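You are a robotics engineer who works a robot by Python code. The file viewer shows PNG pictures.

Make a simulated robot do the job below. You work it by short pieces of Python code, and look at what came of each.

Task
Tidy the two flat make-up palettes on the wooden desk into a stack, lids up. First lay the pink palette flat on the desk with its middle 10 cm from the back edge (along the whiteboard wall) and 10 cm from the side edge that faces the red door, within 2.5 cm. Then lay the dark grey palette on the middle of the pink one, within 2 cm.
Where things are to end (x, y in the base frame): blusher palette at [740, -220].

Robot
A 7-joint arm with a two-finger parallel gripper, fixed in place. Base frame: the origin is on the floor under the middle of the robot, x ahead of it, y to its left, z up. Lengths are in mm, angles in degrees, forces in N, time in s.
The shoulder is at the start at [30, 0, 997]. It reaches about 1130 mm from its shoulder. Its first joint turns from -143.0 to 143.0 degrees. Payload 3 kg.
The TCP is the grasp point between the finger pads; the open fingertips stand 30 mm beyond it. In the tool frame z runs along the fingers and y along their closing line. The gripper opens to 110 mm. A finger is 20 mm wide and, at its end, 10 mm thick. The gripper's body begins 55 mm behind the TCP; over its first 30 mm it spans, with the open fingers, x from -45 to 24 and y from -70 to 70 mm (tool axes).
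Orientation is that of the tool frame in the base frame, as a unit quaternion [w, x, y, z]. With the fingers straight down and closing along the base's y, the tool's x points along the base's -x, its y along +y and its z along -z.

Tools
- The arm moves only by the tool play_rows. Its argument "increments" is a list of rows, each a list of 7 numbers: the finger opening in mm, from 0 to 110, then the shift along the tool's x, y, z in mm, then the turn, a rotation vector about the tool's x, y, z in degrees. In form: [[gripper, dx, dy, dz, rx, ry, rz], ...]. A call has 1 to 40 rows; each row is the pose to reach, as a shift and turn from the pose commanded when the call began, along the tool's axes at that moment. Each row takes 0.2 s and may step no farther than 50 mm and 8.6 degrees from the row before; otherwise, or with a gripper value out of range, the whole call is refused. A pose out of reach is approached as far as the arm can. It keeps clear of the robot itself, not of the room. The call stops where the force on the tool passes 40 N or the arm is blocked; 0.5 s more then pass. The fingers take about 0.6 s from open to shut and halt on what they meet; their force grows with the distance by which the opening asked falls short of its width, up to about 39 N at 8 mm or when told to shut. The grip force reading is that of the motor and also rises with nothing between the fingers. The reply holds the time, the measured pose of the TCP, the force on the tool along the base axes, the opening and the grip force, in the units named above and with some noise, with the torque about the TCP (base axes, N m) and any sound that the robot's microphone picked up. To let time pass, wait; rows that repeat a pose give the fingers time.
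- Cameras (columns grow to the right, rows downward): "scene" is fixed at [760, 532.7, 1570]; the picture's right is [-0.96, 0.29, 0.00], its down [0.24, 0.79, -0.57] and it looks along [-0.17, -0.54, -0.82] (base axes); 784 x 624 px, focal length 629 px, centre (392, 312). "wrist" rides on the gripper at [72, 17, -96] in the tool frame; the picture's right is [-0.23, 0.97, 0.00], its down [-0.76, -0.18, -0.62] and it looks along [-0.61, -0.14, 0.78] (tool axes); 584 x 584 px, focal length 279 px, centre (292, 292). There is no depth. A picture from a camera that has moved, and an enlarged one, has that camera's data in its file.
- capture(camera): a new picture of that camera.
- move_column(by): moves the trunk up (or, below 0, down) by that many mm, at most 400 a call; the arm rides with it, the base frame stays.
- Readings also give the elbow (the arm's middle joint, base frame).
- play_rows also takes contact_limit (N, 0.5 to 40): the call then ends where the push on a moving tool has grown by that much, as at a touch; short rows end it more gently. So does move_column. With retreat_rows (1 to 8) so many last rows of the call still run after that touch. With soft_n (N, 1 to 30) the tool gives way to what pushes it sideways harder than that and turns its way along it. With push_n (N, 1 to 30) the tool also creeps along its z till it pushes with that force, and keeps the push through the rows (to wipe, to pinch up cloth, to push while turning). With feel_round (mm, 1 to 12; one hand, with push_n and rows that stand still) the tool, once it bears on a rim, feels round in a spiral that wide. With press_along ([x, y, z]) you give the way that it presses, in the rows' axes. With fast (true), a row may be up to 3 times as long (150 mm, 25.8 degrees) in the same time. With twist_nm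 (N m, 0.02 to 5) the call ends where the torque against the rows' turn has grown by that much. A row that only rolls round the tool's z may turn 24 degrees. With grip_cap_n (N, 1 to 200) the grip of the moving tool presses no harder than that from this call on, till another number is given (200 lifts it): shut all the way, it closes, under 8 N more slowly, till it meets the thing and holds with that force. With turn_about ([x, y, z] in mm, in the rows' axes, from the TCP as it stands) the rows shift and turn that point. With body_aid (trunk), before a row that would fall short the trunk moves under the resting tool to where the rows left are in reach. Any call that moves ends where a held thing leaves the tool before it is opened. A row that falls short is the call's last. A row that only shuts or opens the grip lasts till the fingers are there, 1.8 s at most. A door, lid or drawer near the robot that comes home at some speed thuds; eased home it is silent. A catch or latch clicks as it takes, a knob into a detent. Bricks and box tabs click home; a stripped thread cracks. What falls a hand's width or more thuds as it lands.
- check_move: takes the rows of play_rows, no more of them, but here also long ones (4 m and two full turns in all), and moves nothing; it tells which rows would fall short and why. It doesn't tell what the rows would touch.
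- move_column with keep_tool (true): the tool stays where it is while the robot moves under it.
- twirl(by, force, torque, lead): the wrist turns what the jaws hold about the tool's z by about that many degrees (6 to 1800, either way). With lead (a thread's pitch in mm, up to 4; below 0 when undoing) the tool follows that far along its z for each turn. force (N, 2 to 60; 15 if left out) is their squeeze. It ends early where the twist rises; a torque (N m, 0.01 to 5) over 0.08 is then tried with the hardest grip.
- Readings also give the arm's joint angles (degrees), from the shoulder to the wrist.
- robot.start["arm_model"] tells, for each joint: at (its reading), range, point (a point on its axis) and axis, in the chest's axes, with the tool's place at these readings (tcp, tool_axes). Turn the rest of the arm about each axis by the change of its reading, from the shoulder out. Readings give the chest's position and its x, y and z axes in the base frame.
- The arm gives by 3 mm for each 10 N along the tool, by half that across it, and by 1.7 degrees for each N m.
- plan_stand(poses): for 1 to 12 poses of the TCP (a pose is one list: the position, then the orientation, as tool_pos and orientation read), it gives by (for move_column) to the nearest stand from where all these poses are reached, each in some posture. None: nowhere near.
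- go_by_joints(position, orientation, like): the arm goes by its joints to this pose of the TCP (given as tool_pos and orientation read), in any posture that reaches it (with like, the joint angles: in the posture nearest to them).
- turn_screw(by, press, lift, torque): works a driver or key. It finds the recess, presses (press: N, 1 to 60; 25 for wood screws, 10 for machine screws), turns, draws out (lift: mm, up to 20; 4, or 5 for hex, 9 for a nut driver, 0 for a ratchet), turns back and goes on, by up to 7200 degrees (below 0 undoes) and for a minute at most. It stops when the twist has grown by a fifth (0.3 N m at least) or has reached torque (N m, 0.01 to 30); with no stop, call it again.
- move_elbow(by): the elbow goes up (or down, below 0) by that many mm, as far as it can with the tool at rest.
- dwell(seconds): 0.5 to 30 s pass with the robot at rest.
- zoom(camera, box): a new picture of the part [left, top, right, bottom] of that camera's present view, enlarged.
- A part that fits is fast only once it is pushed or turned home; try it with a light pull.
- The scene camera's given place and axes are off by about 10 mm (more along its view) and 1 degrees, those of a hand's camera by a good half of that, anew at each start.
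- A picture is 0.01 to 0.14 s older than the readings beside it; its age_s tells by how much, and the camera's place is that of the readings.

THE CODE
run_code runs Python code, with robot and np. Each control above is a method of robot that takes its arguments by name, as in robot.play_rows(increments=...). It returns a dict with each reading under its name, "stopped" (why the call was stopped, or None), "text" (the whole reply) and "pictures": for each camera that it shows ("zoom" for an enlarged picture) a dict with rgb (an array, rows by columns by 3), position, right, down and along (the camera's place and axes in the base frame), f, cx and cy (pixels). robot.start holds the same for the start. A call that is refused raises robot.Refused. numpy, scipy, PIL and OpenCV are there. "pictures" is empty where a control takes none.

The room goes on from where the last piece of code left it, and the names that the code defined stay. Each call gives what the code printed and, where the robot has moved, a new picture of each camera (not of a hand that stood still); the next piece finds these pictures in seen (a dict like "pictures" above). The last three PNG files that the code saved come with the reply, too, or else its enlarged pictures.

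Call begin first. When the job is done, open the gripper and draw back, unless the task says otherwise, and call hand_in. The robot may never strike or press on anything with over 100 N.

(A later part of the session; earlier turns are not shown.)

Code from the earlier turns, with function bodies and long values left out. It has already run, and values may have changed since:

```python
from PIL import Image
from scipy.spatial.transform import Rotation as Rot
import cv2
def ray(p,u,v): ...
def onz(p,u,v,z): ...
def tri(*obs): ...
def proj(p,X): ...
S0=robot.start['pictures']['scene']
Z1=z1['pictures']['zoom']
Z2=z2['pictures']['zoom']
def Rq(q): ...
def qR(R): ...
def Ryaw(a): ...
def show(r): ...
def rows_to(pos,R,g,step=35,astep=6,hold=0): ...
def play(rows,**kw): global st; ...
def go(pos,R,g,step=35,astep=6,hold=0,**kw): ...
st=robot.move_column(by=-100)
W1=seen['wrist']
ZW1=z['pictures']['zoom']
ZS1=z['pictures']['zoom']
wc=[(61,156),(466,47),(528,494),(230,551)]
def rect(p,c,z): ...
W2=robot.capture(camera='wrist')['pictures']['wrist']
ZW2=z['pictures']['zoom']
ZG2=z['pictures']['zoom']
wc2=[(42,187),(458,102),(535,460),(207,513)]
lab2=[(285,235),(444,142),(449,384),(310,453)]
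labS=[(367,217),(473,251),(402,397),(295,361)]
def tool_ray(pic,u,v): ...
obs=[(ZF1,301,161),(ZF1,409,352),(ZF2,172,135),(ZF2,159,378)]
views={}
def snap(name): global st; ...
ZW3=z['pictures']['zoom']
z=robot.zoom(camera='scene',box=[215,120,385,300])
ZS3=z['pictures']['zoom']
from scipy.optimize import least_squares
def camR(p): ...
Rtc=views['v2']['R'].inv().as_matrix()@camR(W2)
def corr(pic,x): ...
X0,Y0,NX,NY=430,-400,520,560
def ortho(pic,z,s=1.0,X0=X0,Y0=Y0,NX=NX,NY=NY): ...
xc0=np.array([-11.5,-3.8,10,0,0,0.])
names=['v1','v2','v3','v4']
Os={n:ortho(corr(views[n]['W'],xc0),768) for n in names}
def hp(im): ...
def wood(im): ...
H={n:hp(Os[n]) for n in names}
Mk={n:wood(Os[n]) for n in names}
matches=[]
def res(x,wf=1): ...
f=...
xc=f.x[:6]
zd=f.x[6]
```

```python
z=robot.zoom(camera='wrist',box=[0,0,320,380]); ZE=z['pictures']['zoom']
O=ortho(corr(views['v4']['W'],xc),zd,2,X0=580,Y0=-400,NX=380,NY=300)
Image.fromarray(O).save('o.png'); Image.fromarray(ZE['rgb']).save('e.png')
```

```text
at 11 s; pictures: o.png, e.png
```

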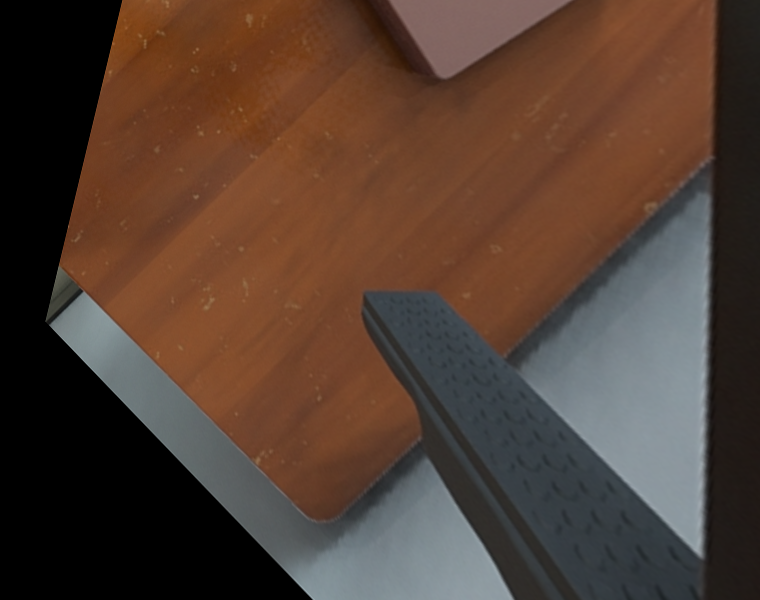

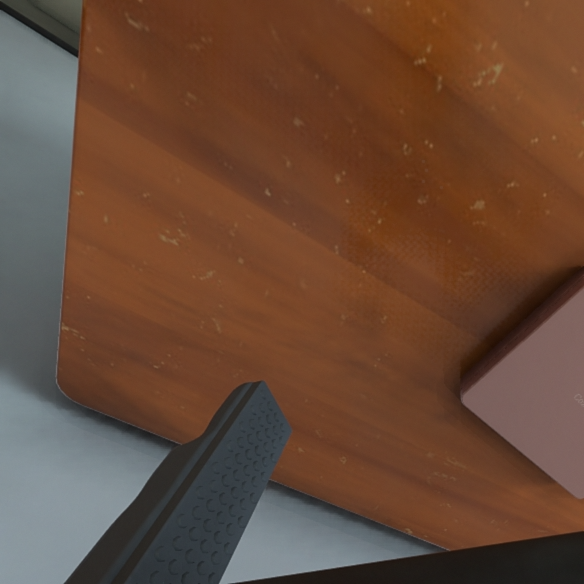

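```python
def o2b(u,v): return np.array([580+u/2,-100-v/2])
s1,s2=o2b(62,266),o2b(304,514); b1,b2=o2b(344,513),o2b(712,156)
ds=(s1-s2)/np.linalg.norm(s1-s2); db=(b2-b1)/np.linalg.norm(b2-b1)
t=np.linalg.solve(np.array([ds,-db]).T,b1-s2); corner=s2+ds*t[0]
print(corner,np.degrees(np.arctan2(*ds[::-1])),np.degrees(np.arctan2(*db[::-1])),corner+100*ds+100*db)
r=go([812,-69.6,890],Ryaw(33),110,hold=1)
r=go([812,-69.6,835],Ryaw(33),110,step=20,hold=2)
v=snap('v5')
z=robot.zoom(camera='wrist',box=[130,120,450,400]); ZW5=z['pictures']['zoom']
Image.fromarray(ZW5['rgb']).save('a.png')
```

```text
[ 741.47523894 -366.71016222] 134.29845408765476 44.13075142149608 [ 743.41091031 -225.50919202]
{'stopped': None, 'time': 12.9, 'tool_pos': [790.3, -85.6, 894.2], 'orientation': [0.001, -0.216, 0.976, -0.001], 'contact_force': [-0.7, -0.5, 0.2], 'ft_torque': [-0.03, 0.01, 0.0], 'finger_gap': 110.3, 'gripper_force': 0.0, 'joint angles': [7.4, 30.0, -0.7, -5.3, 0.1, 37.0, -31.1], 'elbow': [551.3, -60.0, 1122.3]}
 yaw 24.96 z [ 0.0024 -0.0015 -1.    ]
  > out of reach, approached as far as the arm can: row 5 (row 5: the arm can't take that pose from this posture; short by 9.0 mm and 3.0 degrees)
{'stopped': None, 'time': 13.8, 'tool_pos': [792.8, -83.7, 884.1], 'orientation': [0.0, -0.222, 0.975, 0.001], 'contact_force': [0.9, -0.7, 0.1], 'ft_torque': [0.04, 0.02, 0.01], 'finger_gap': 110.3, 'gripper_force': 0.0, 'joint angles': [6.0, 29.9, 0.2, -4.5, 0.1, 36.1, -32.1], 'elbow': [552.3, -56.1, 1120.4]}
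 yaw 25.65 z [-4.e-04  2.e-03 -1.e+00]
  > out of reach, approached as far as the arm can: row 1 (row 1: the arm can't take that pose from this posture; short by 9.0 mm and 1.0 degrees)
at 14 s; pictures: scene, wrist, a.png
```

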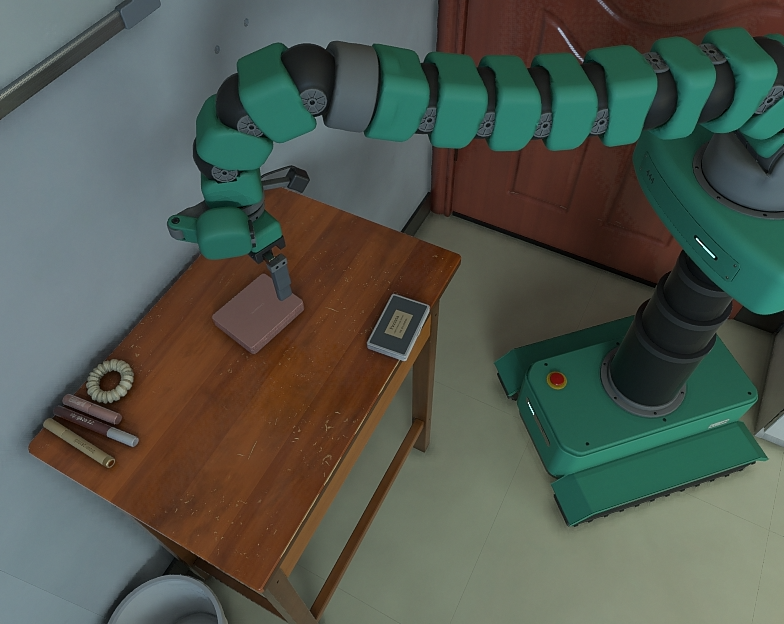

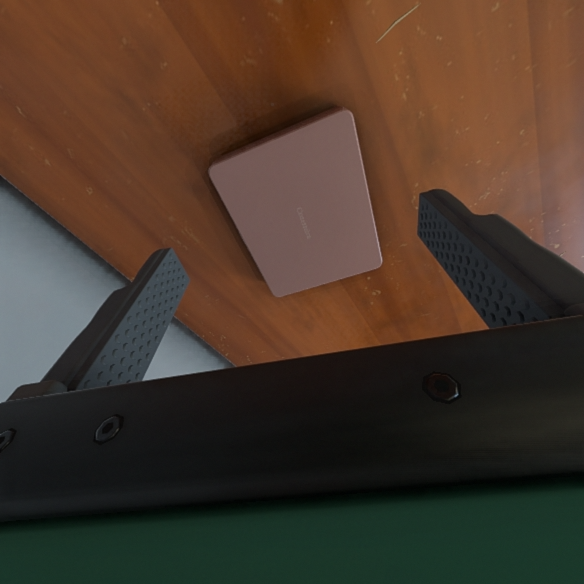

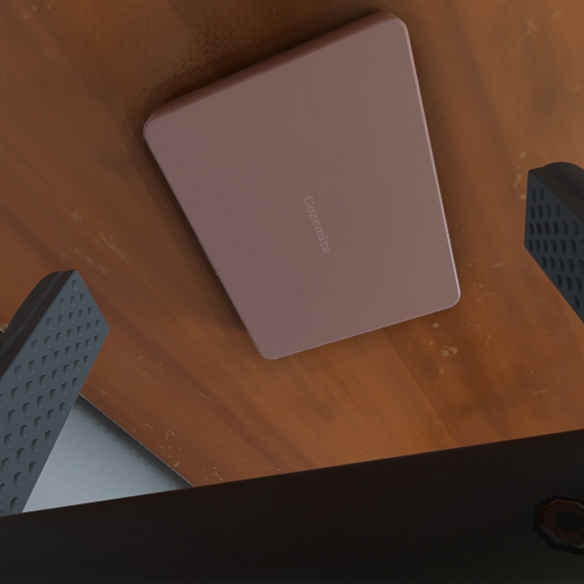

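```python
print(st['text'])
for P in ([812,-70,798],[812,-70,830],[812,-70,870],[741,-222,798],[741,-222,860],[610,15,798],[610,15,860]):
    print(P,robot.plan_stand(poses=[P+qR(Ryaw(33))])['text'])
print(robot.plan_stand(poses=[P+qR(Ryaw(33)) for P in ([812,-70,795],[812,-70,850],[741,-222,795],[741,-222,850])])['text'])
print(robot.check_move(increments=rows_to([812,-70,798],Ryaw(33),110))['text'])
```

```text
time: 13.8
tool_pos: [792.8, -83.7, 884.1]
orientation: [0.0, -0.222, 0.975, 0.001]
contact_force: [0.9, -0.7, 0.1]
ft_torque: [0.04, 0.02, 0.01]
finger_gap: 110.3
gripper_force: 0.0
joint angles: [6.0, 29.9, 0.2, -4.5, 0.1, 36.1, -32.1]
elbow: [552.3, -56.1, 1120.4]
out of reach, approached as far as the arm can: row 1 (row 1: the arm can't take that pose from this posture; short by 9.0 mm and 1.0 degrees)
joints allow a turn about the tool's z of: [200.0, -140.0]
trunk travel left (down, up): [-275.0, 215.0]
chest position: [0.5, 0.7, 983.8]
chest axes: [[1.0, 0.0, -0.0012], [0.0, 1.0, 0.0001], [0.0012, -0.0001, 1.0]]
[812, -70, 798] by: None
[812, -70, 830] by: None
[812, -70, 870] by: None
[741, -222, 798] by: 0.0
[741, -222, 860] by: 100.0
[610, 15, 798] by: 0.0
[610, 15, 860] by: 0.0
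by: None
would fall short: row 2, 3 (row 2: the arm can't take that pose from this posture; short by 30.0 mm and 2.0 degrees; no clear posture reaches the last pose from here; it does with the tool turned by [-13.0, -8.0, 0.0] degrees about the base axes; with body_aid the robot looks for a place from which the rows are in reach)
at 14 s; pictures: scene, wrist
```

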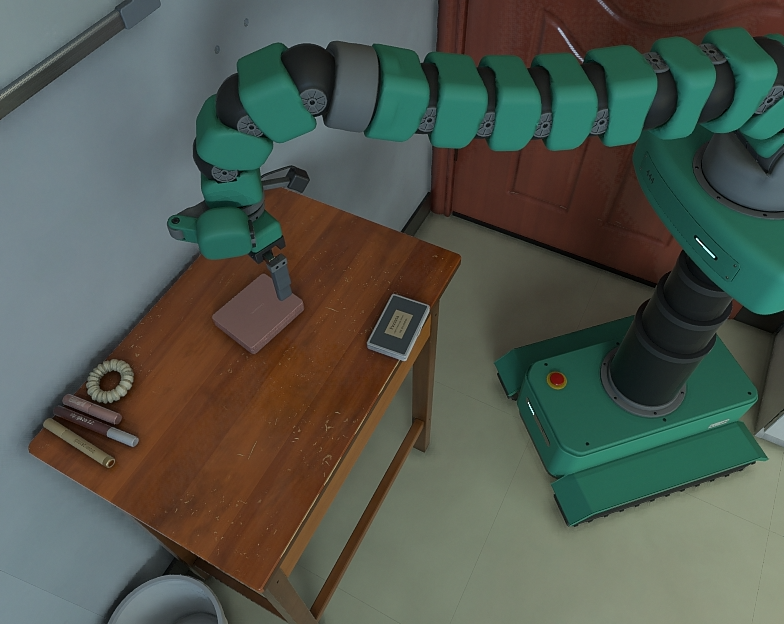

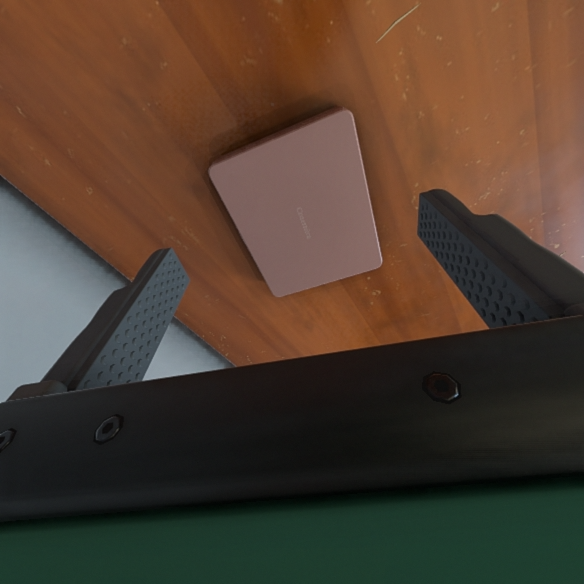

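```python
def Rt(a,th): return Ryaw(a)*Rot.from_euler('y',-th,degrees=True)
def tcp(tip,R): return list(map(float,np.array(tip,float)-R.apply([0,0,30])))
for th in (5,10,15,20):
    R_=Rt(33,th);R2=Rt(44,th)
    print(th,[robot.plan_stand(poses=[tcp([812,-70,zz],R_)+qR(R_)])['text'] for zz in (772,800,830)],
      robot.plan_stand(poses=[tcp([812,-70,zz],R_)+qR(R_) for zz in (770,820)]+[tcp([741,-222,zz],R2)+qR(R2) for zz in (770,820)])['text'])
    print('   ',robot.check_move(increments=rows_to(tcp([812,-70,772],R_),R_,110))['text'])
```

```text
5 ['by: 0.0', 'by: 100.0', 'by: 100.0'] by: 100.0
    every row is in reach
10 ['by: 0.0', 'by: 100.0', 'by: 100.0'] by: 100.0
    every row is in reach
15 ['by: 0.0', 'by: 0.0', 'by: 0.0'] by: 0.0
    every row is in reach
20 ['by: 0.0', 'by: 0.0', 'by: 0.0'] by: 0.0
    every row is in reach
at 14 s; pictures: scene, wrist
```

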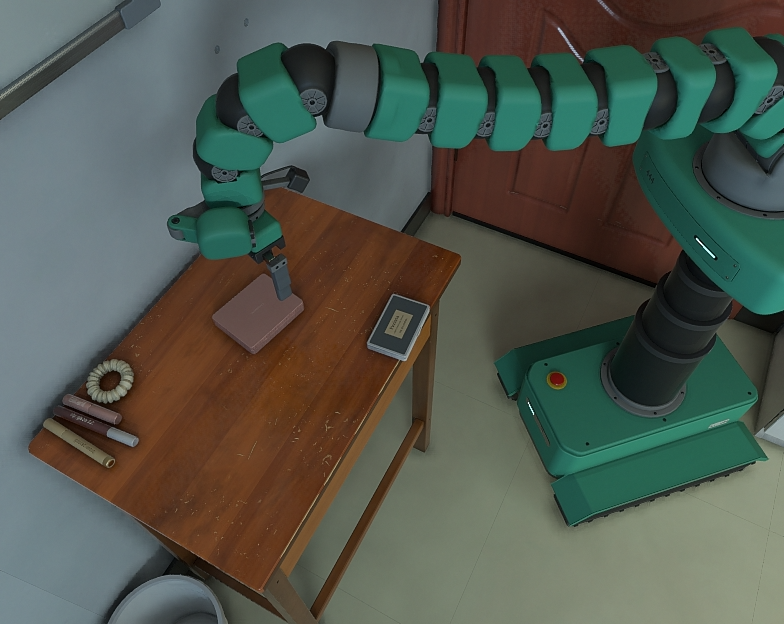

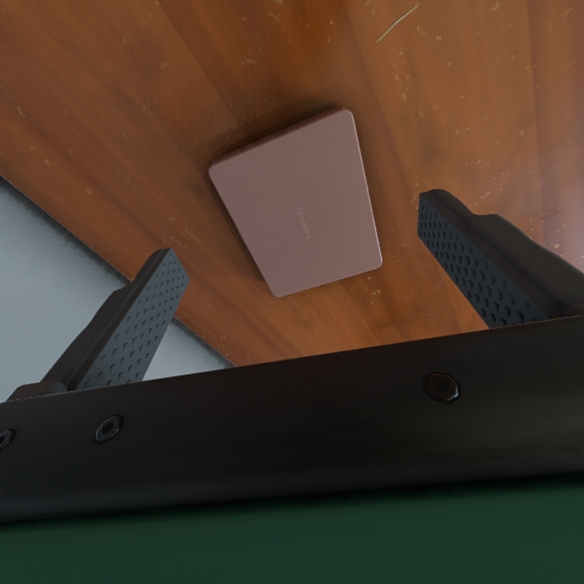

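```python
TH=12
RP=Rt(33,TH)
def chain(poses,g,step=35):
    p0=np.array(st['tool_pos']);R0=Rq(st['orientation']);rows=[];pp,Rp=p0,R0
    for P,Rn in poses:
        P=np.array(P,float);rv=(Rp.inv()*Rn).as_rotvec(degrees=True)
        n=int(max(1,np.ceil(np.linalg.norm(P-pp)/step),np.ceil(np.linalg.norm(rv)/6)))
        for i in range(1,n+1):
            q=pp+(P-pp)*i/n;Rr=Rp*Rot.from_rotvec(rv*i/n,degrees=True)
            rows.append([float(g)]+list(map(float,R0.inv().apply(q-p0)))+list(map(float,(R0.inv()*Rr).as_rotvec(degrees=True))))
        pp,Rp=P,Rn
    return rows
RT=Rt(44,TH)
path=[(tcp([805,-75,845],RP),RP),(tcp([812,-70,812],RP),RP),(tcp([812,-70,769],RP),RP),(tcp([812,-70,810],RP),RP),(tcp([741,-222,810],RT),RT),(tcp([741,-222,769],RT),RT),(tcp([741,-222,840],RT),RT)]
t=robot.check_move(increments=chain(path,110))['text'];print(t)
if 'every row' in t:
    rows=chain(path[:2],110,20); play(rows+[rows[-1]]*2); print(path[1][0])
    snap('v6'); ZW6=robot.zoom(camera='wrist',box=[110,60,490,440])['pictures']['zoom']; Image.fromarray(ZW6['rgb']).save('a.png')
```

```text
every row is in reach
{'stopped': None, 'time': 15.5, 'tool_pos': [805.7, -71.7, 842.1], 'orientation': [0.101, -0.285, 0.953, 0.029], 'contact_force': [1.2, 1.2, 0.0], 'ft_torque': [0.02, 0.01, 0.02], 'finger_gap': 110.3, 'gripper_force': 0.2, 'joint angles': [11.3, 25.5, -2.2, 5.4, 9.0, 24.2, -42.2], 'elbow': [534.1, -78.0, 1154.9]}
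 yaw 33.29 z [ 0.1759  0.1128 -0.9779]
[806.7689175253813, -73.39710467965982, 841.3444280220142]
at 15 s; pictures: scene, wrist, a.png
```

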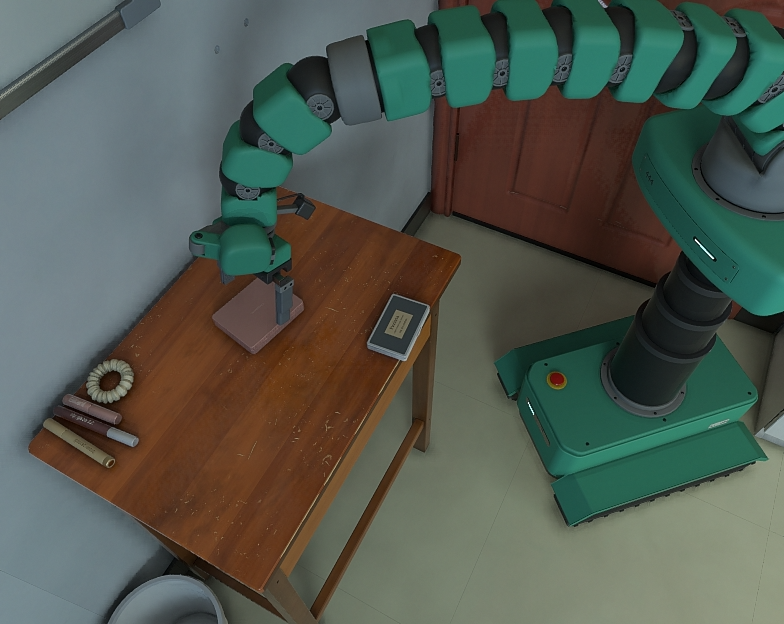

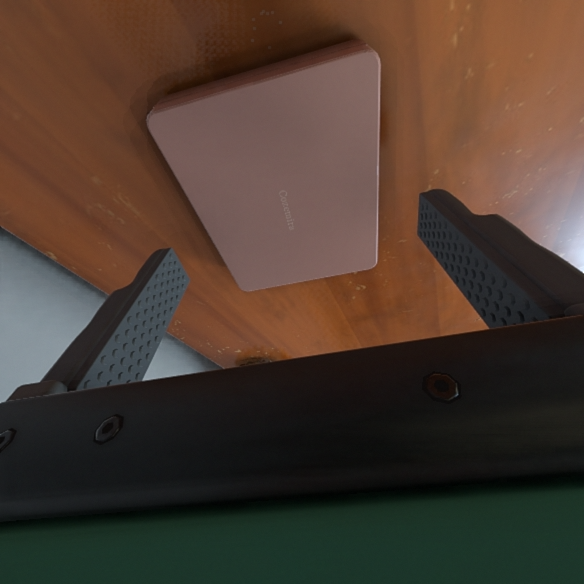

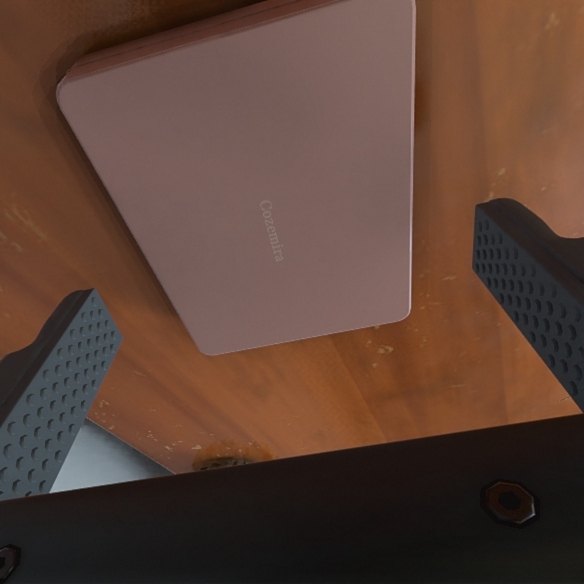

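```python
Q=rect(corr(views['v6']['W'],xc),[(143.5,116),(381,48),(377,268),(242,293)],786)
def tip(): return (np.array(st['tool_pos'])+Rq(st['orientation']).apply([0,0,30])).round(1)
print(tip())
c=Q.mean(0)[:2]
assert np.linalg.norm(c-[812,-70])<4
c=(c+[812,-69.6])/2
go(tcp([*c,796],RP),RP,110,step=10,hold=1); print(tip())
go(tcp([*c,776],RP),RP,110,step=4,hold=1,contact_limit=4); print(tip())
```

```text
786 [810.6 -69.8 786. ] [(np.float64(113.6), -148.0), (np.float64(92.0), 122.5), (np.float64(113.6), 32.7), (np.float64(93.5), -57.5)]
[811.  -68.3 812.8]
{'stopped': None, 'time': 16.3, 'tool_pos': [807.4, -73.2, 825.8], 'orientation': [0.101, -0.28, 0.954, 0.028], 'contact_force': [-1.2, -0.2, 0.5], 'ft_torque': [0.01, 0.0, 0.0], 'finger_gap': 110.3, 'gripper_force': 0.1, 'joint angles': [11.2, 26.0, -2.1, 5.4, 8.9, 23.7, -41.9], 'elbow': [538.4, -76.1, 1141.1]}
 yaw 32.7 z [ 0.1771  0.11   -0.978 ]
[812.7 -69.9 796.5]
{'stopped': None, 'time': 18.0, 'tool_pos': [804.9, -73.9, 804.7], 'orientation': [0.097, -0.284, 0.953, 0.031], 'contact_force': [-0.5, 0.7, -0.7], 'ft_torque': [0.01, 0.02, 0.03], 'finger_gap': 110.3, 'gripper_force': 0.1, 'joint angles': [11.4, 26.7, -2.2, 5.3, 8.9, 23.4, -42.6], 'elbow': [538.9, -76.0, 1125.1]}
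 yaw 33.21 z [ 0.1674  0.1143 -0.9792]
[809.9 -70.5 775.3]
at 18 s; pictures: scene, wrist
```

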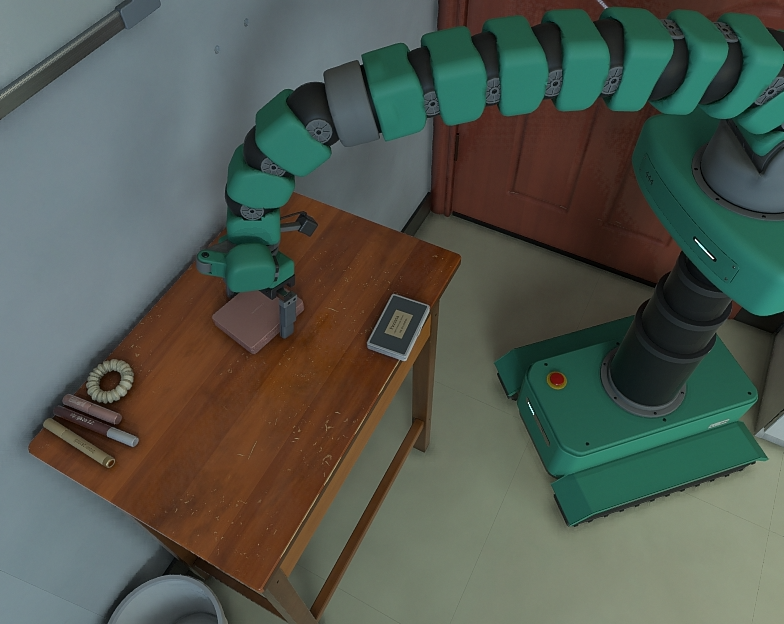

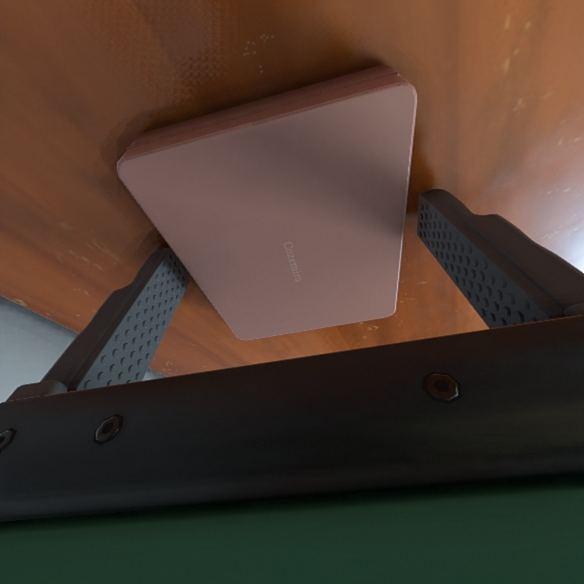

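```python
def vmove(dz,g,step=1.0,hold=0,dxy=(0,0),**kw):
    R0=Rq(st['orientation']);d=R0.inv().apply([dxy[0],dxy[1],dz]);n=int(max(1,np.ceil(np.linalg.norm(d)/step)))
    rows=[[float(g)]+list(map(float,d*i/n))+[0,0,0] for i in range(1,n+1)]
    r=play(rows+[rows[-1]]*hold,**kw); print(' tip',tip()); return r
r=vmove(-14,110,step=0.8,contact_limit=3)
```

```text
{'stopped': "stopped in row 7: the force on the tool changed by as much as was asked; the commanded pose now lies on the row's line, as far along as the tool got", 'time': 19.8, 'tool_pos': [804.6, -73.6, 800.4], 'orientation': [0.097, -0.284, 0.953, 0.03], 'contact_force': [0.0, -0.4, 0.4], 'ft_torque': [-0.02, -0.03, 0.02], 'finger_gap': 110.3, 'gripper_force': 0.1, 'joint angles': [11.4, 26.7, -2.2, 5.4, 8.9, 23.2, -42.6], 'elbow': [540.5, -78.2, 1125.2]}
 yaw 33.2 z [ 0.168   0.1124 -0.9794]
  > stopped in row 7: the force on the tool changed by as much as was asked; the commanded pose now lies on the row's line, as far along as the tool got
 tip [809.6 -70.2 771. ]
at 20 s; pictures: scene, wrist
```

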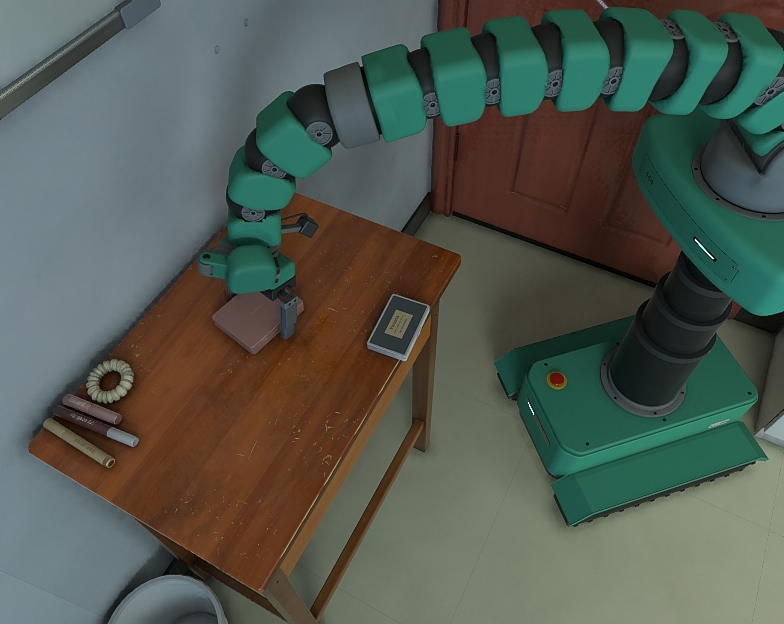

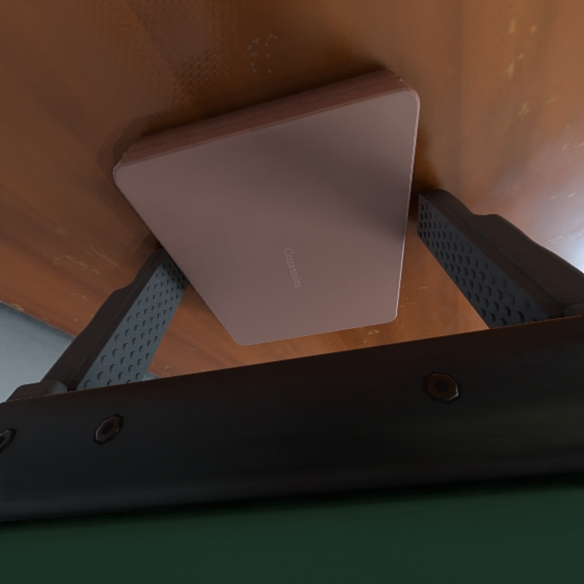

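```python
vmove(1.5,110,step=2)
vmove(0,110,step=3,dxy=(2.5,1.3))
r=play([[98,0,0,0,0,0,0]]*2,grip_cap_n=20)
r=play([[70,0,0,0,0,0,0]]*4,grip_cap_n=20); print(tip())
```

```text
{'stopped': None, 'time': 20.3, 'tool_pos': [805.8, -72.8, 802.2], 'orientation': [0.097, -0.284, 0.953, 0.031], 'contact_force': [-0.6, -0.5, -0.3], 'ft_torque': [0.02, 0.02, -0.04], 'finger_gap': 110.3, 'gripper_force': 0.0, 'joint angles': [11.4, 26.8, -2.2, 5.2, 8.9, 23.3, -42.6], 'elbow': [540.5, -78.2, 1125.2]}
 yaw 33.21 z [ 0.1674  0.1143 -0.9792]
 tip [810.8 -69.4 772.8]
{'stopped': None, 'time': 21.0, 'tool_pos': [807.9, -72.2, 801.2], 'orientation': [0.097, -0.283, 0.954, 0.03], 'contact_force': [-0.7, -0.9, 0.3], 'ft_torque': [-0.05, 0.01, -0.06], 'finger_gap': 110.3, 'gripper_force': 0.0, 'joint angles': [11.3, 27.0, -2.2, 4.9, 8.8, 23.6, -42.3], 'elbow': [543.5, -77.5, 1121.0]}
 yaw 33.06 z [ 0.168   0.1121 -0.9794]
 tip [812.9 -68.8 771.8]
{'stopped': None, 'time': 22.9, 'tool_pos': [808.1, -71.7, 801.9], 'orientation': [0.097, -0.284, 0.954, 0.031], 'contact_force': [-0.8, -0.1, 2.2], 'ft_torque': [-0.14, -0.04, -0.09], 'finger_gap': 97.8, 'gripper_force': 0.0, 'joint angles': [11.2, 27.0, -2.2, 4.8, 8.9, 23.7, -42.2], 'elbow': [543.1, -75.2, 1118.4]}
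 yaw 33.18 z [ 0.1673  0.1141 -0.9793]
{'stopped': None, 'time': 24.1, 'tool_pos': [807.7, -72.1, 802.2], 'orientation': [0.099, -0.284, 0.953, 0.03], 'contact_force': [0.2, 0.0, 0.4], 'ft_torque': [0.02, 0.0, 0.01], 'finger_gap': 93.5, 'gripper_force': 19.1, 'joint angles': [11.3, 26.9, -2.2, 5.0, 8.9, 23.5, -42.3], 'elbow': [545.5, -76.5, 1121.1]}
 yaw 33.19 z [ 0.1717  0.1135 -0.9786]
[812.9 -68.7 772.8]
at 24 s; pictures: scene, wrist
```

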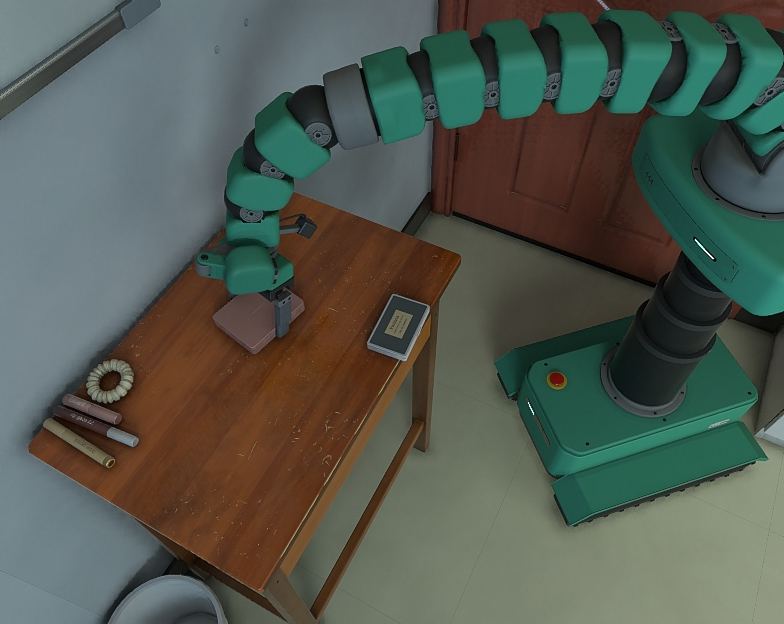

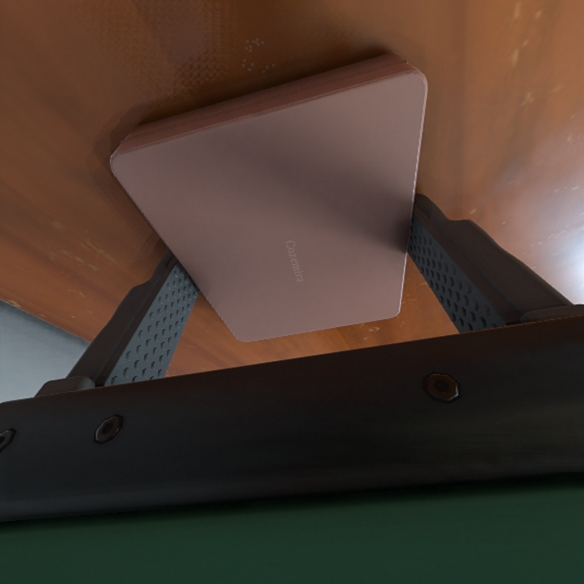

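```python
Wg=seen['wrist']; Rg=Rq(st['orientation']); pg=np.array(st['tool_pos'])
Q=rect(corr(Wg,xc),[(106,157),(429,68),(400,317),(239,343)],786.5)
vmove(25,70,step=5,hold=2)
```

```text
786.5 [810.3 -69.5 786.5] [(np.float64(112.6), -148.3), (np.float64(91.3), 122.4), (np.float64(113.7), 33.1), (np.float64(94.1), -58.2)]
{'stopped': None, 'time': 25.8, 'tool_pos': [807.9, -72.3, 828.9], 'orientation': [0.099, -0.284, 0.953, 0.03], 'contact_force': [0.4, 0.1, -1.7], 'ft_torque': [0.01, 0.02, 0.02], 'finger_gap': 93.5, 'gripper_force': 19.2, 'joint angles': [11.2, 26.3, -2.1, 4.8, 8.9, 24.4, -42.0], 'elbow': [540.4, -76.8, 1138.0]}
 yaw 33.19 z [ 0.1717  0.1135 -0.9786]
 tip [813.1 -68.9 799.5]
at 26 s; pictures: scene, wrist
```

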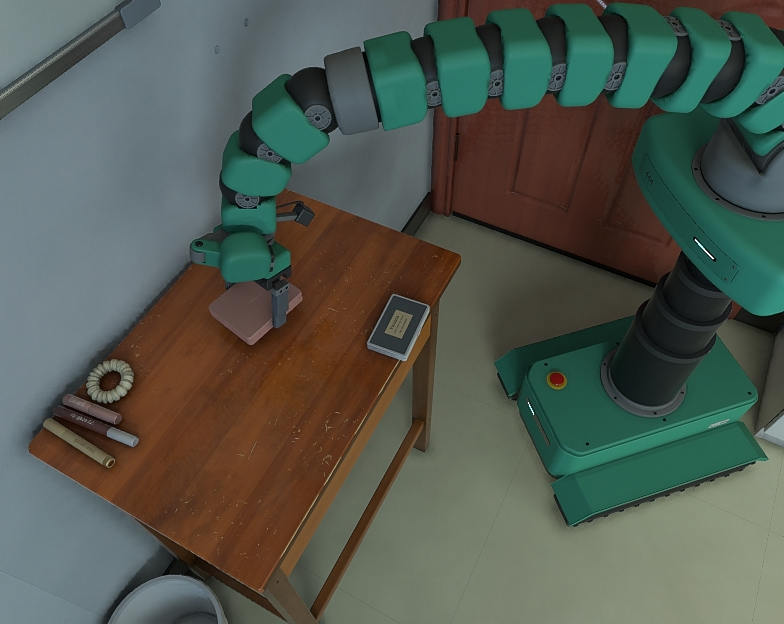

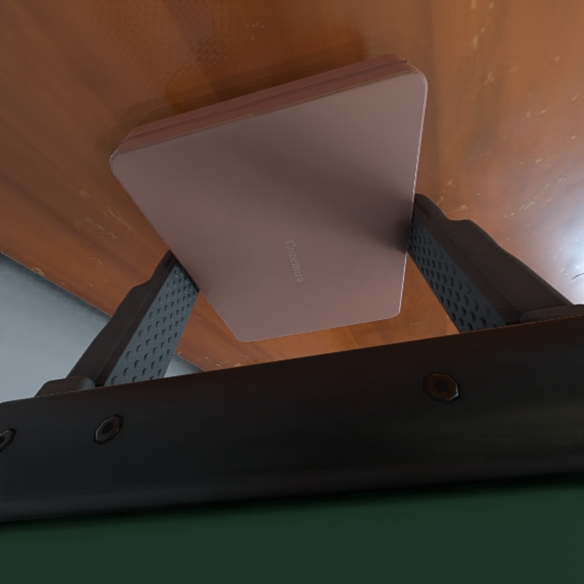

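```python
def scorr(pic,x):
    q=dict(pic); q['position']=np.array(pic['position'])+x[:3]
    q['right'],q['down'],q['along']=(camR(pic)@Rot.from_rotvec(x[3:6],degrees=True).as_matrix()).T; return q
known=[(Z1,(412,99),(789.5,-138.4,786)),(Z1,(642,265),(739.7,-61.2,786)),(Z1,(347,531),(834.9,-.3,786)),(Z1,(114,354),(884.2,-78.2,786)),
 (S0,(267.3,181.5),(741.5,-366.7,768))]
for a,b in zip(lab2,labS): known.append((Z2,b,onz(corr(ZG2,xc),*a,782)))
v3=views['v3']
known.append((ZS3,(397,574),v3['p']+v3['R'].apply([0,65,30])))
known.append((ZS3,(508,370),v3['p']+v3['R'].apply([0,-55,30])))
known.append((S0,(383.5,118),np.array([565.3,-254+65,1025.4-30])))
def rs(x): return np.r_[np.concatenate([(proj(scorr(pc,x),X)-uv)*628/pc['f'] for pc,uv,X in known]),x[:3]/15,x[3:]/1.]
fs=least_squares(rs,np.zeros(6),loss='soft_l1');xs=fs.x;print(xs.round(2),fs.fun.round(1))
def tool_tri(lst):
    A=np.zeros((3,3));b=np.zeros(3)
    for pc,uv,pp,RR in lst:
        o,d=ray(scorr(pc,xs),*uv);o=RR.inv().apply(o-pp);d=RR.inv().apply(d);M=np.eye(3)-np.outer(d,d);A+=M;b+=M@o
    return np.linalg.solve(A,b).round()
print('bracket',tool_tri([(ZS1,(191,337),np.array([785.7,-61.4,901.1]),Ryaw(33.36)),(ZS3,(186,102),v3['p'],v3['R'])]))
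print([onz(scorr(Z2,xs),u,v,782).round(1) for u,v in [(348,114),(582,190),(428,521),(182,432)]])
```

```text
[ 9.82  2.07 11.39  0.4  -0.53  0.79] [ 0.1  0.4  0.1  0.1 -1.2  0.8 -0.6 -0.5  0.6 -0.4  0.3 -0.1  0.1 -0.
  0.1  0.   0.1 -0.2  1.4 -0.1 -0.9 -0.8 -0.3  1.   0.7  0.1  0.8  0.4
 -0.5  0.8]
bracket [ -87.    3. -145.]
[array([601.7, -36.8, 782. ]), array([553.2,   4. , 782. ]), array([619.8,  83.4, 782. ]), array([668.3,  41.6, 782. ])]
at 26 s; pictures: none, as the robot has not moved
```

```python
RT=Rot.from_euler('z',44.2-32.7,degrees=True)*Rg
off=Rg.inv().apply(np.array([810.5,-69.5,768])-pg)   # palette bottom centre in the tool frame
TG=np.array([741,-222.])
def pose_for(xy,z,R_,off): return list(map(float,np.array([xy[0],xy[1],z])-R_.apply(off)))
rows=chain([(pose_for((755,-165),795,RT,off),RT)],70,15); print(robot.check_move(increments=rows)['text']); play(rows)
rows=chain([(pose_for(TG,790,RT,off),RT)],70,6); play(rows+[rows[-1]]*2,contact_limit=6)
print(np.array(st['tool_pos'])+Rq(st['orientation']).apply(off))
```

```text
every row is in reach
{'stopped': None, 'time': 28.0, 'tool_pos': [752.5, -166.9, 827.2], 'orientation': [0.097, -0.378, 0.92, 0.041], 'contact_force': [0.6, 0.1, -0.5], 'ft_torque': [-0.05, 0.03, 0.03], 'finger_gap': 93.5, 'gripper_force': 18.9, 'joint angles': [18.2, 23.9, -0.8, 8.8, 12.0, 22.6, -65.3], 'elbow': [510.0, -147.7, 1168.5]}
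 yaw 44.69 z [ 0.1474  0.1487 -0.9778]
{'stopped': None, 'time': 31.0, 'tool_pos': [738.5, -226.3, 824.3], 'orientation': [0.093, -0.379, 0.92, 0.038], 'contact_force': [0.3, 0.1, -1.7], 'ft_torque': [-0.02, -0.01, 0.02], 'finger_gap': 93.5, 'gripper_force': 19.1, 'joint angles': [20.7, 24.4, 0.7, 8.1, 10.8, 23.4, -70.0], 'elbow': [498.0, -184.7, 1164.9]}
 yaw 44.78 z [ 0.1423  0.1404 -0.9798]
[ 740.61072339 -223.37361096  790.0768924 ]
at 31 s; pictures: scene, wrist
```

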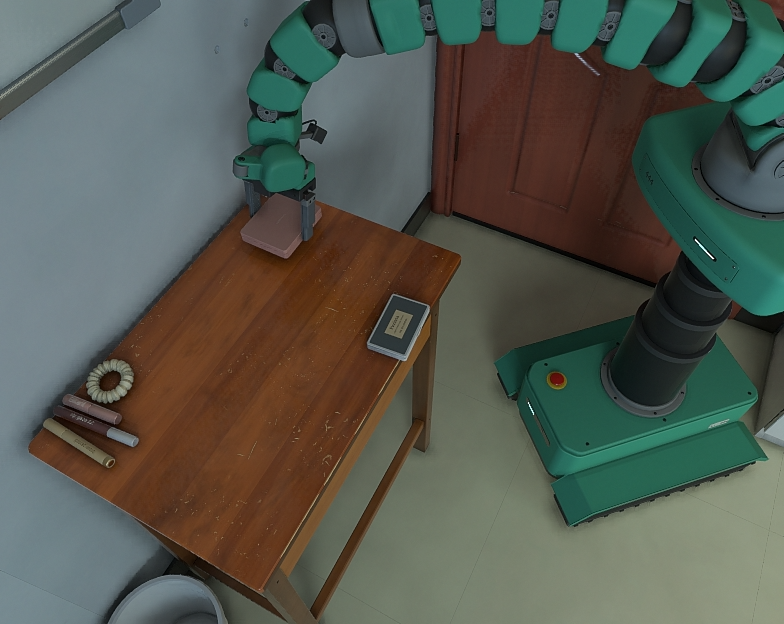

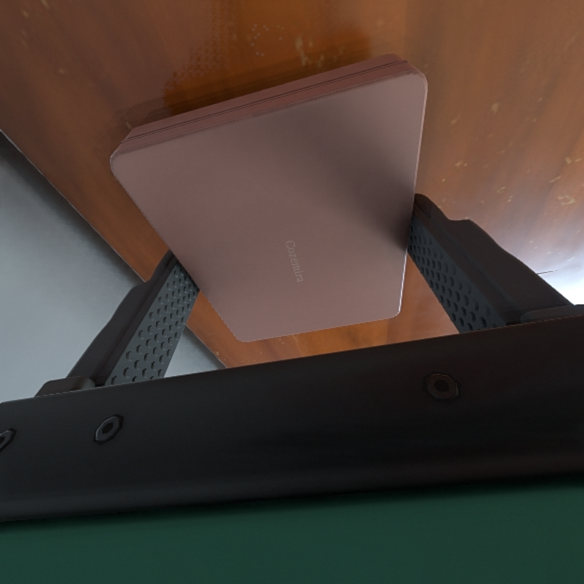

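```python
vmove(-16,70,step=4,dxy=(0.5,1),contact_limit=4)
vmove(-10,70,step=0.8,contact_limit=3.5)
print(np.array(st['tool_pos'])+Rq(st['orientation']).apply(off))
st=robot.dwell(seconds=0.6); show(st)
```

```text
{'stopped': None, 'time': 32.7, 'tool_pos': [738.9, -223.7, 808.0], 'orientation': [0.093, -0.379, 0.92, 0.039], 'contact_force': [0.8, 0.6, -0.6], 'ft_torque': [0.0, 0.01, -0.01], 'finger_gap': 93.5, 'gripper_force': 19.2, 'joint angles': [20.7, 24.8, 0.6, 8.1, 11.0, 22.9, -70.2], 'elbow': [502.4, -186.1, 1149.8]}
 yaw 44.79 z [ 0.1415  0.1422 -0.9797]
 tip [ 743.1 -219.4  778.6]
{'stopped': "stopped in row 12: the force on the tool changed by as much as was asked; the commanded pose now lies on the row's line, as far along as the tool got", 'time': 35.5, 'tool_pos': [738.8, -225.2, 801.6], 'orientation': [0.095, -0.379, 0.92, 0.042], 'contact_force': [-0.4, 0.6, 0.3], 'ft_torque': [-0.03, 0.01, 0.03], 'finger_gap': 93.5, 'gripper_force': 19.2, 'joint angles': [20.7, 25.0, 0.7, 8.1, 11.5, 22.8, -70.7], 'elbow': [502.5, -184.0, 1144.0]}
 yaw 44.81 z [ 0.1428  0.1492 -0.9784]
  > stopped in row 12: the force on the tool changed by as much as was asked; the commanded pose now lies on the row's line, as far along as the tool got
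 tip [ 743.1 -220.7  772.2]
[ 740.93105845 -221.96886225  767.4055803 ]
{'stopped': None, 'time': 36.1, 'tool_pos': [738.8, -225.4, 801.6], 'orientation': [0.095, -0.379, 0.92, 0.042], 'contact_force': [0.6, 0.8, 0.6], 'ft_torque': [-0.05, 0.03, 0.0], 'finger_gap': 93.5, 'gripper_force': 19.0, 'joint angles': [20.7, 25.1, 0.8, 8.1, 11.5, 22.8, -70.7], 'elbow': [504.4, -187.5, 1145.3]}
 yaw 44.81 z [ 0.1428  0.1492 -0.9784]
at 36 s; pictures: scene, wrist
```

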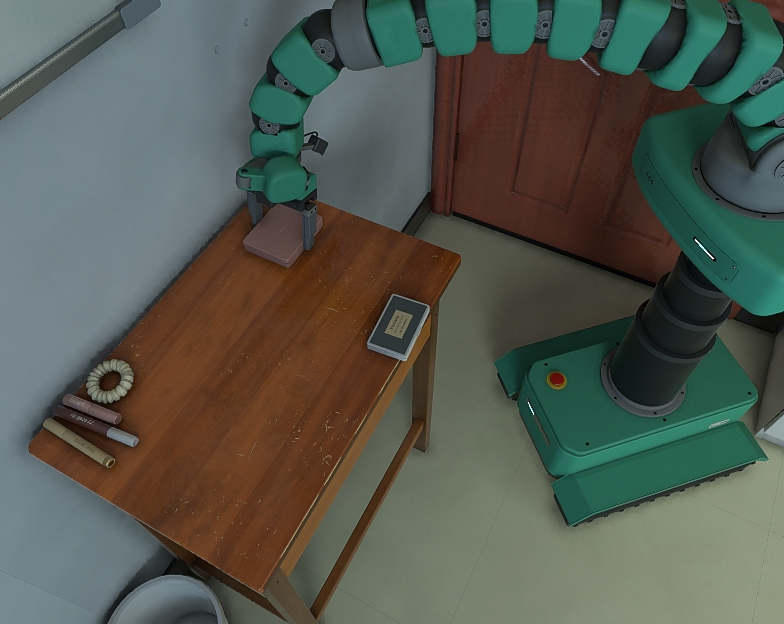

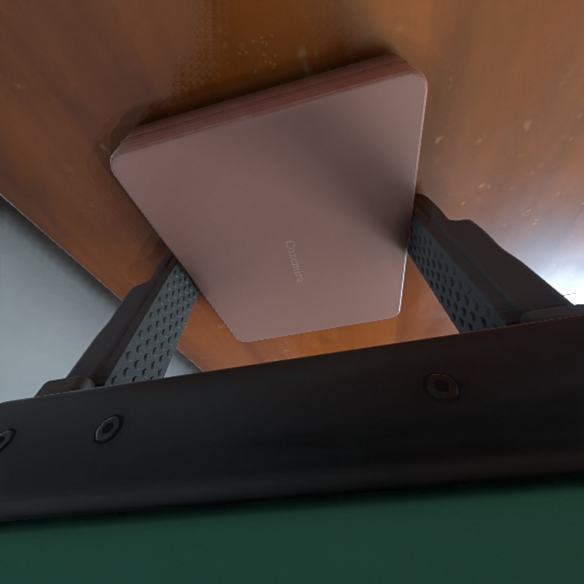

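```python
play([[98,0,0,0,0,0,0],[104,0,0,0,0,0,0],[108,0,0,0,0,0,0],[108,0,0,0,0,0,0]])
vmove(45,108,step=8,hold=1)
snap('v7')
Image.fromarray(views['v7']['W']['rgb']).save('a.png')
RG=Rt(50,0)
rows=chain([([700,-140,870],Rt(47,6)),([610,22,860],RG)],90,25); print(robot.check_move(increments=rows)['text'])
```

```text
{'stopped': None, 'time': 38.1, 'tool_pos': [738.7, -225.4, 801.3], 'orientation': [0.095, -0.378, 0.92, 0.039], 'contact_force': [-0.5, -0.4, 2.3], 'ft_torque': [0.01, 0.01, 0.04], 'finger_gap': 107.7, 'gripper_force': 0.2, 'joint angles': [20.7, 25.0, 0.7, 8.2, 11.2, 22.7, -70.5], 'elbow': [503.8, -186.7, 1147.7]}
 yaw 44.67 z [ 0.1453  0.1436 -0.9789]
{'stopped': None, 'time': 39.9, 'tool_pos': [739.7, -225.0, 846.4], 'orientation': [0.095, -0.378, 0.92, 0.04], 'contact_force': [0.7, -0.2, -0.6], 'ft_torque': [0.02, 0.03, 0.02], 'finger_gap': 107.7, 'gripper_force': 0.0, 'joint angles': [20.6, 23.9, 0.7, 7.8, 10.8, 24.3, -69.6], 'elbow': [495.6, -186.3, 1173.8]}
 yaw 44.68 z [ 0.1446  0.1454 -0.9787]
 tip [ 744.  -220.6  817. ]
every row is in reach
at 40 s; pictures: scene, wrist, a.png
```

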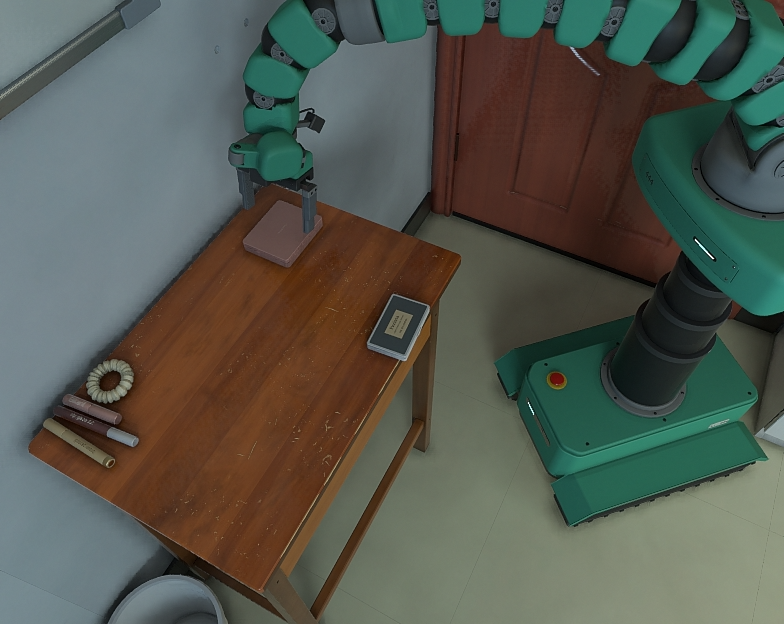

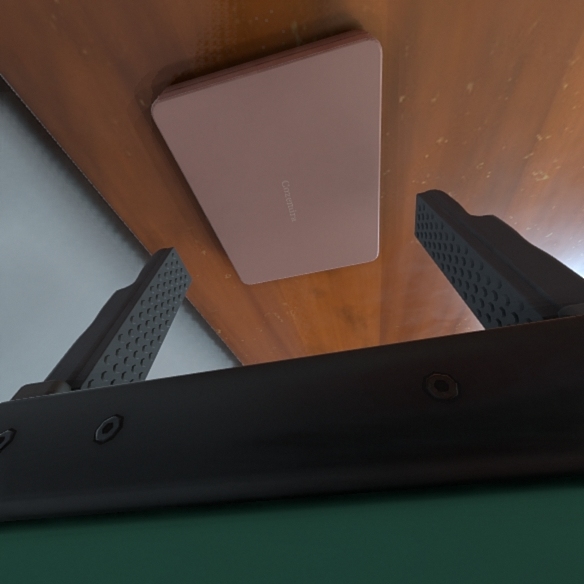

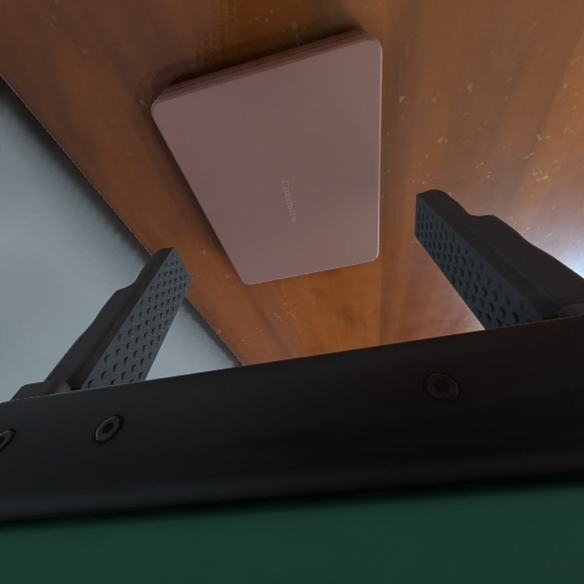

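```python
Qp=rect(corr(views['v7']['W'],xc),[(148,106),(382.5,37),(378,259),(244.5,286)],786.5)
W7=corr(views['v7']['W'],xc); 
e=[onz(W7,u,v,768)[:2] for u,v in [(0,74),(150,256),(243,365)]]; print([round(float((x-corner)@ds),1) for x in e])
RG=Rt(50,8)
rows=chain([([700,-140,865],Rt(47,10)),(tcp([611,23,830],RG),RG)],95,25); t=robot.check_move(increments=rows)['text'];print(t)
if 'every' in t:
    play(rows+[rows[-1]]*2); snap('v8')
    ZW8=robot.zoom(camera='wrist',box=[140,40,420,320])['pictures']['zoom']; Image.fromarray(ZW8['rgb']).save('a.png')
```

```text
786.5 [ 739.9 -220.9  786.5] [(np.float64(112.5), -136.0), (np.float64(92.0), 134.0), (np.float64(111.3), 44.2), (np.float64(92.3), -45.2)]
[0.3, -0.7, 1.0]
every row is in reach
{'stopped': None, 'time': 42.9, 'tool_pos': [607.2, 19.4, 858.8], 'orientation': [0.062, -0.423, 0.904, 0.028], 'contact_force': [0.1, -0.6, 0.1], 'ft_torque': [0.01, -0.01, -0.01], 'finger_gap': 94.5, 'gripper_force': 0.1, 'joint angles': [4.6, 14.2, -4.2, 22.9, 18.3, 13.8, -62.0], 'elbow': [434.7, 5.1, 1280.8]}
 yaw 50.14 z [ 0.0883  0.103  -0.9908]
at 43 s; pictures: scene, wrist, a.png
```

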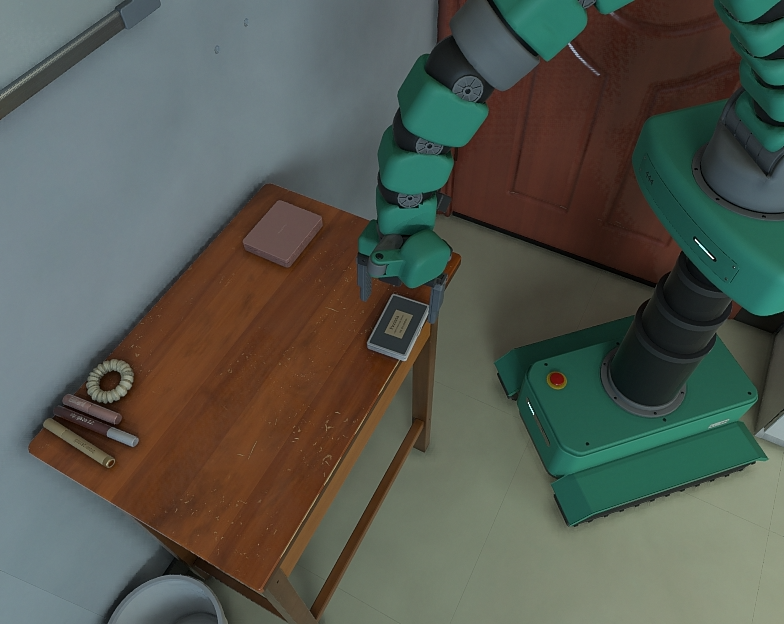

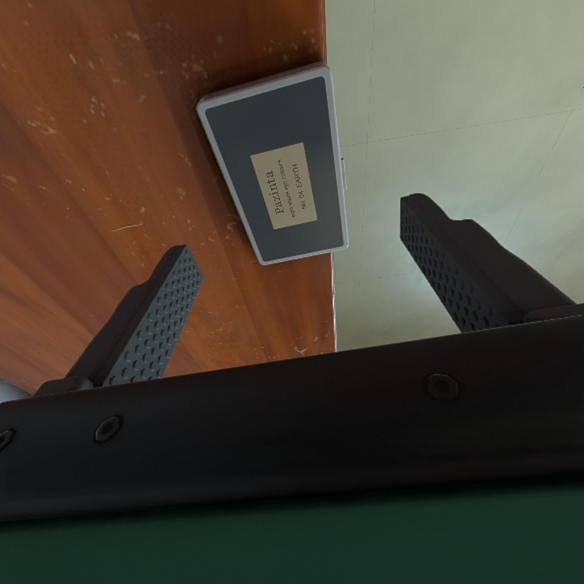

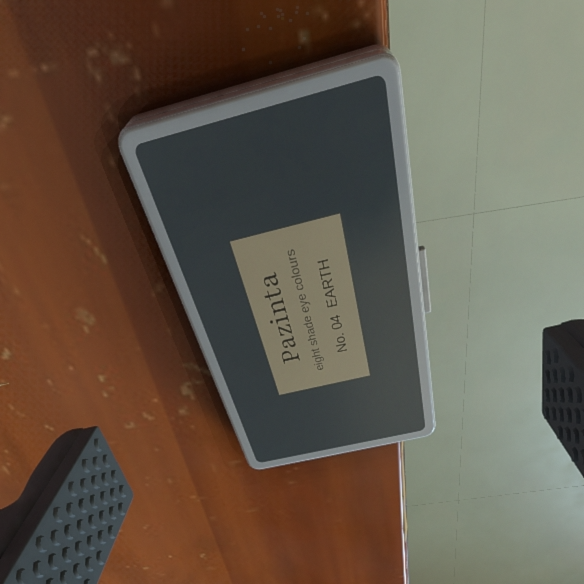

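```python
A=corr(ZW8,xc);B=corr(ZG2,xc)
for a,b in zip([(230,241),(340,213),(370,376),(279,394)],lab2): print(tri((A,*a),(B,*b)))
Qg=rect(A,[(116,132),(400,53),(437,435),(251,471)],782)
cg=Qg.mean(0); ug=np.array([np.cos(np.radians(50)),np.sin(np.radians(50)),0]); vg=np.array([-ug[1],ug[0],0])
for uv in [(426,247),(431,312)]:
    X=onz(A,*uv,777)-cg; print((X@ug).round(1),(X@vg).round(1))
Zc=robot.zoom(camera='scene',box=[395,305,445,345])['pictures']['zoom']
```

```text
(array([606. ,  -7. , 784.1]), [1.1, 1.1])
(array([584.8,  11.2, 783.7]), [1.0, 1.0])
(array([614.7,  46.4, 783.7]), [0.7, 0.7])
(array([635.7,  27.9, 783.8]), [1.0, 1.0])
782 [610.   19.6 782. ] [(np.float64(101.8), -130.8), (np.float64(63.2), 139.1), (np.float64(101.7), 49.7), (np.float64(64.1), -40.9)]
-7.9 34.3
10.6 34.0
at 43 s; pictures: 104_zoom.png
```

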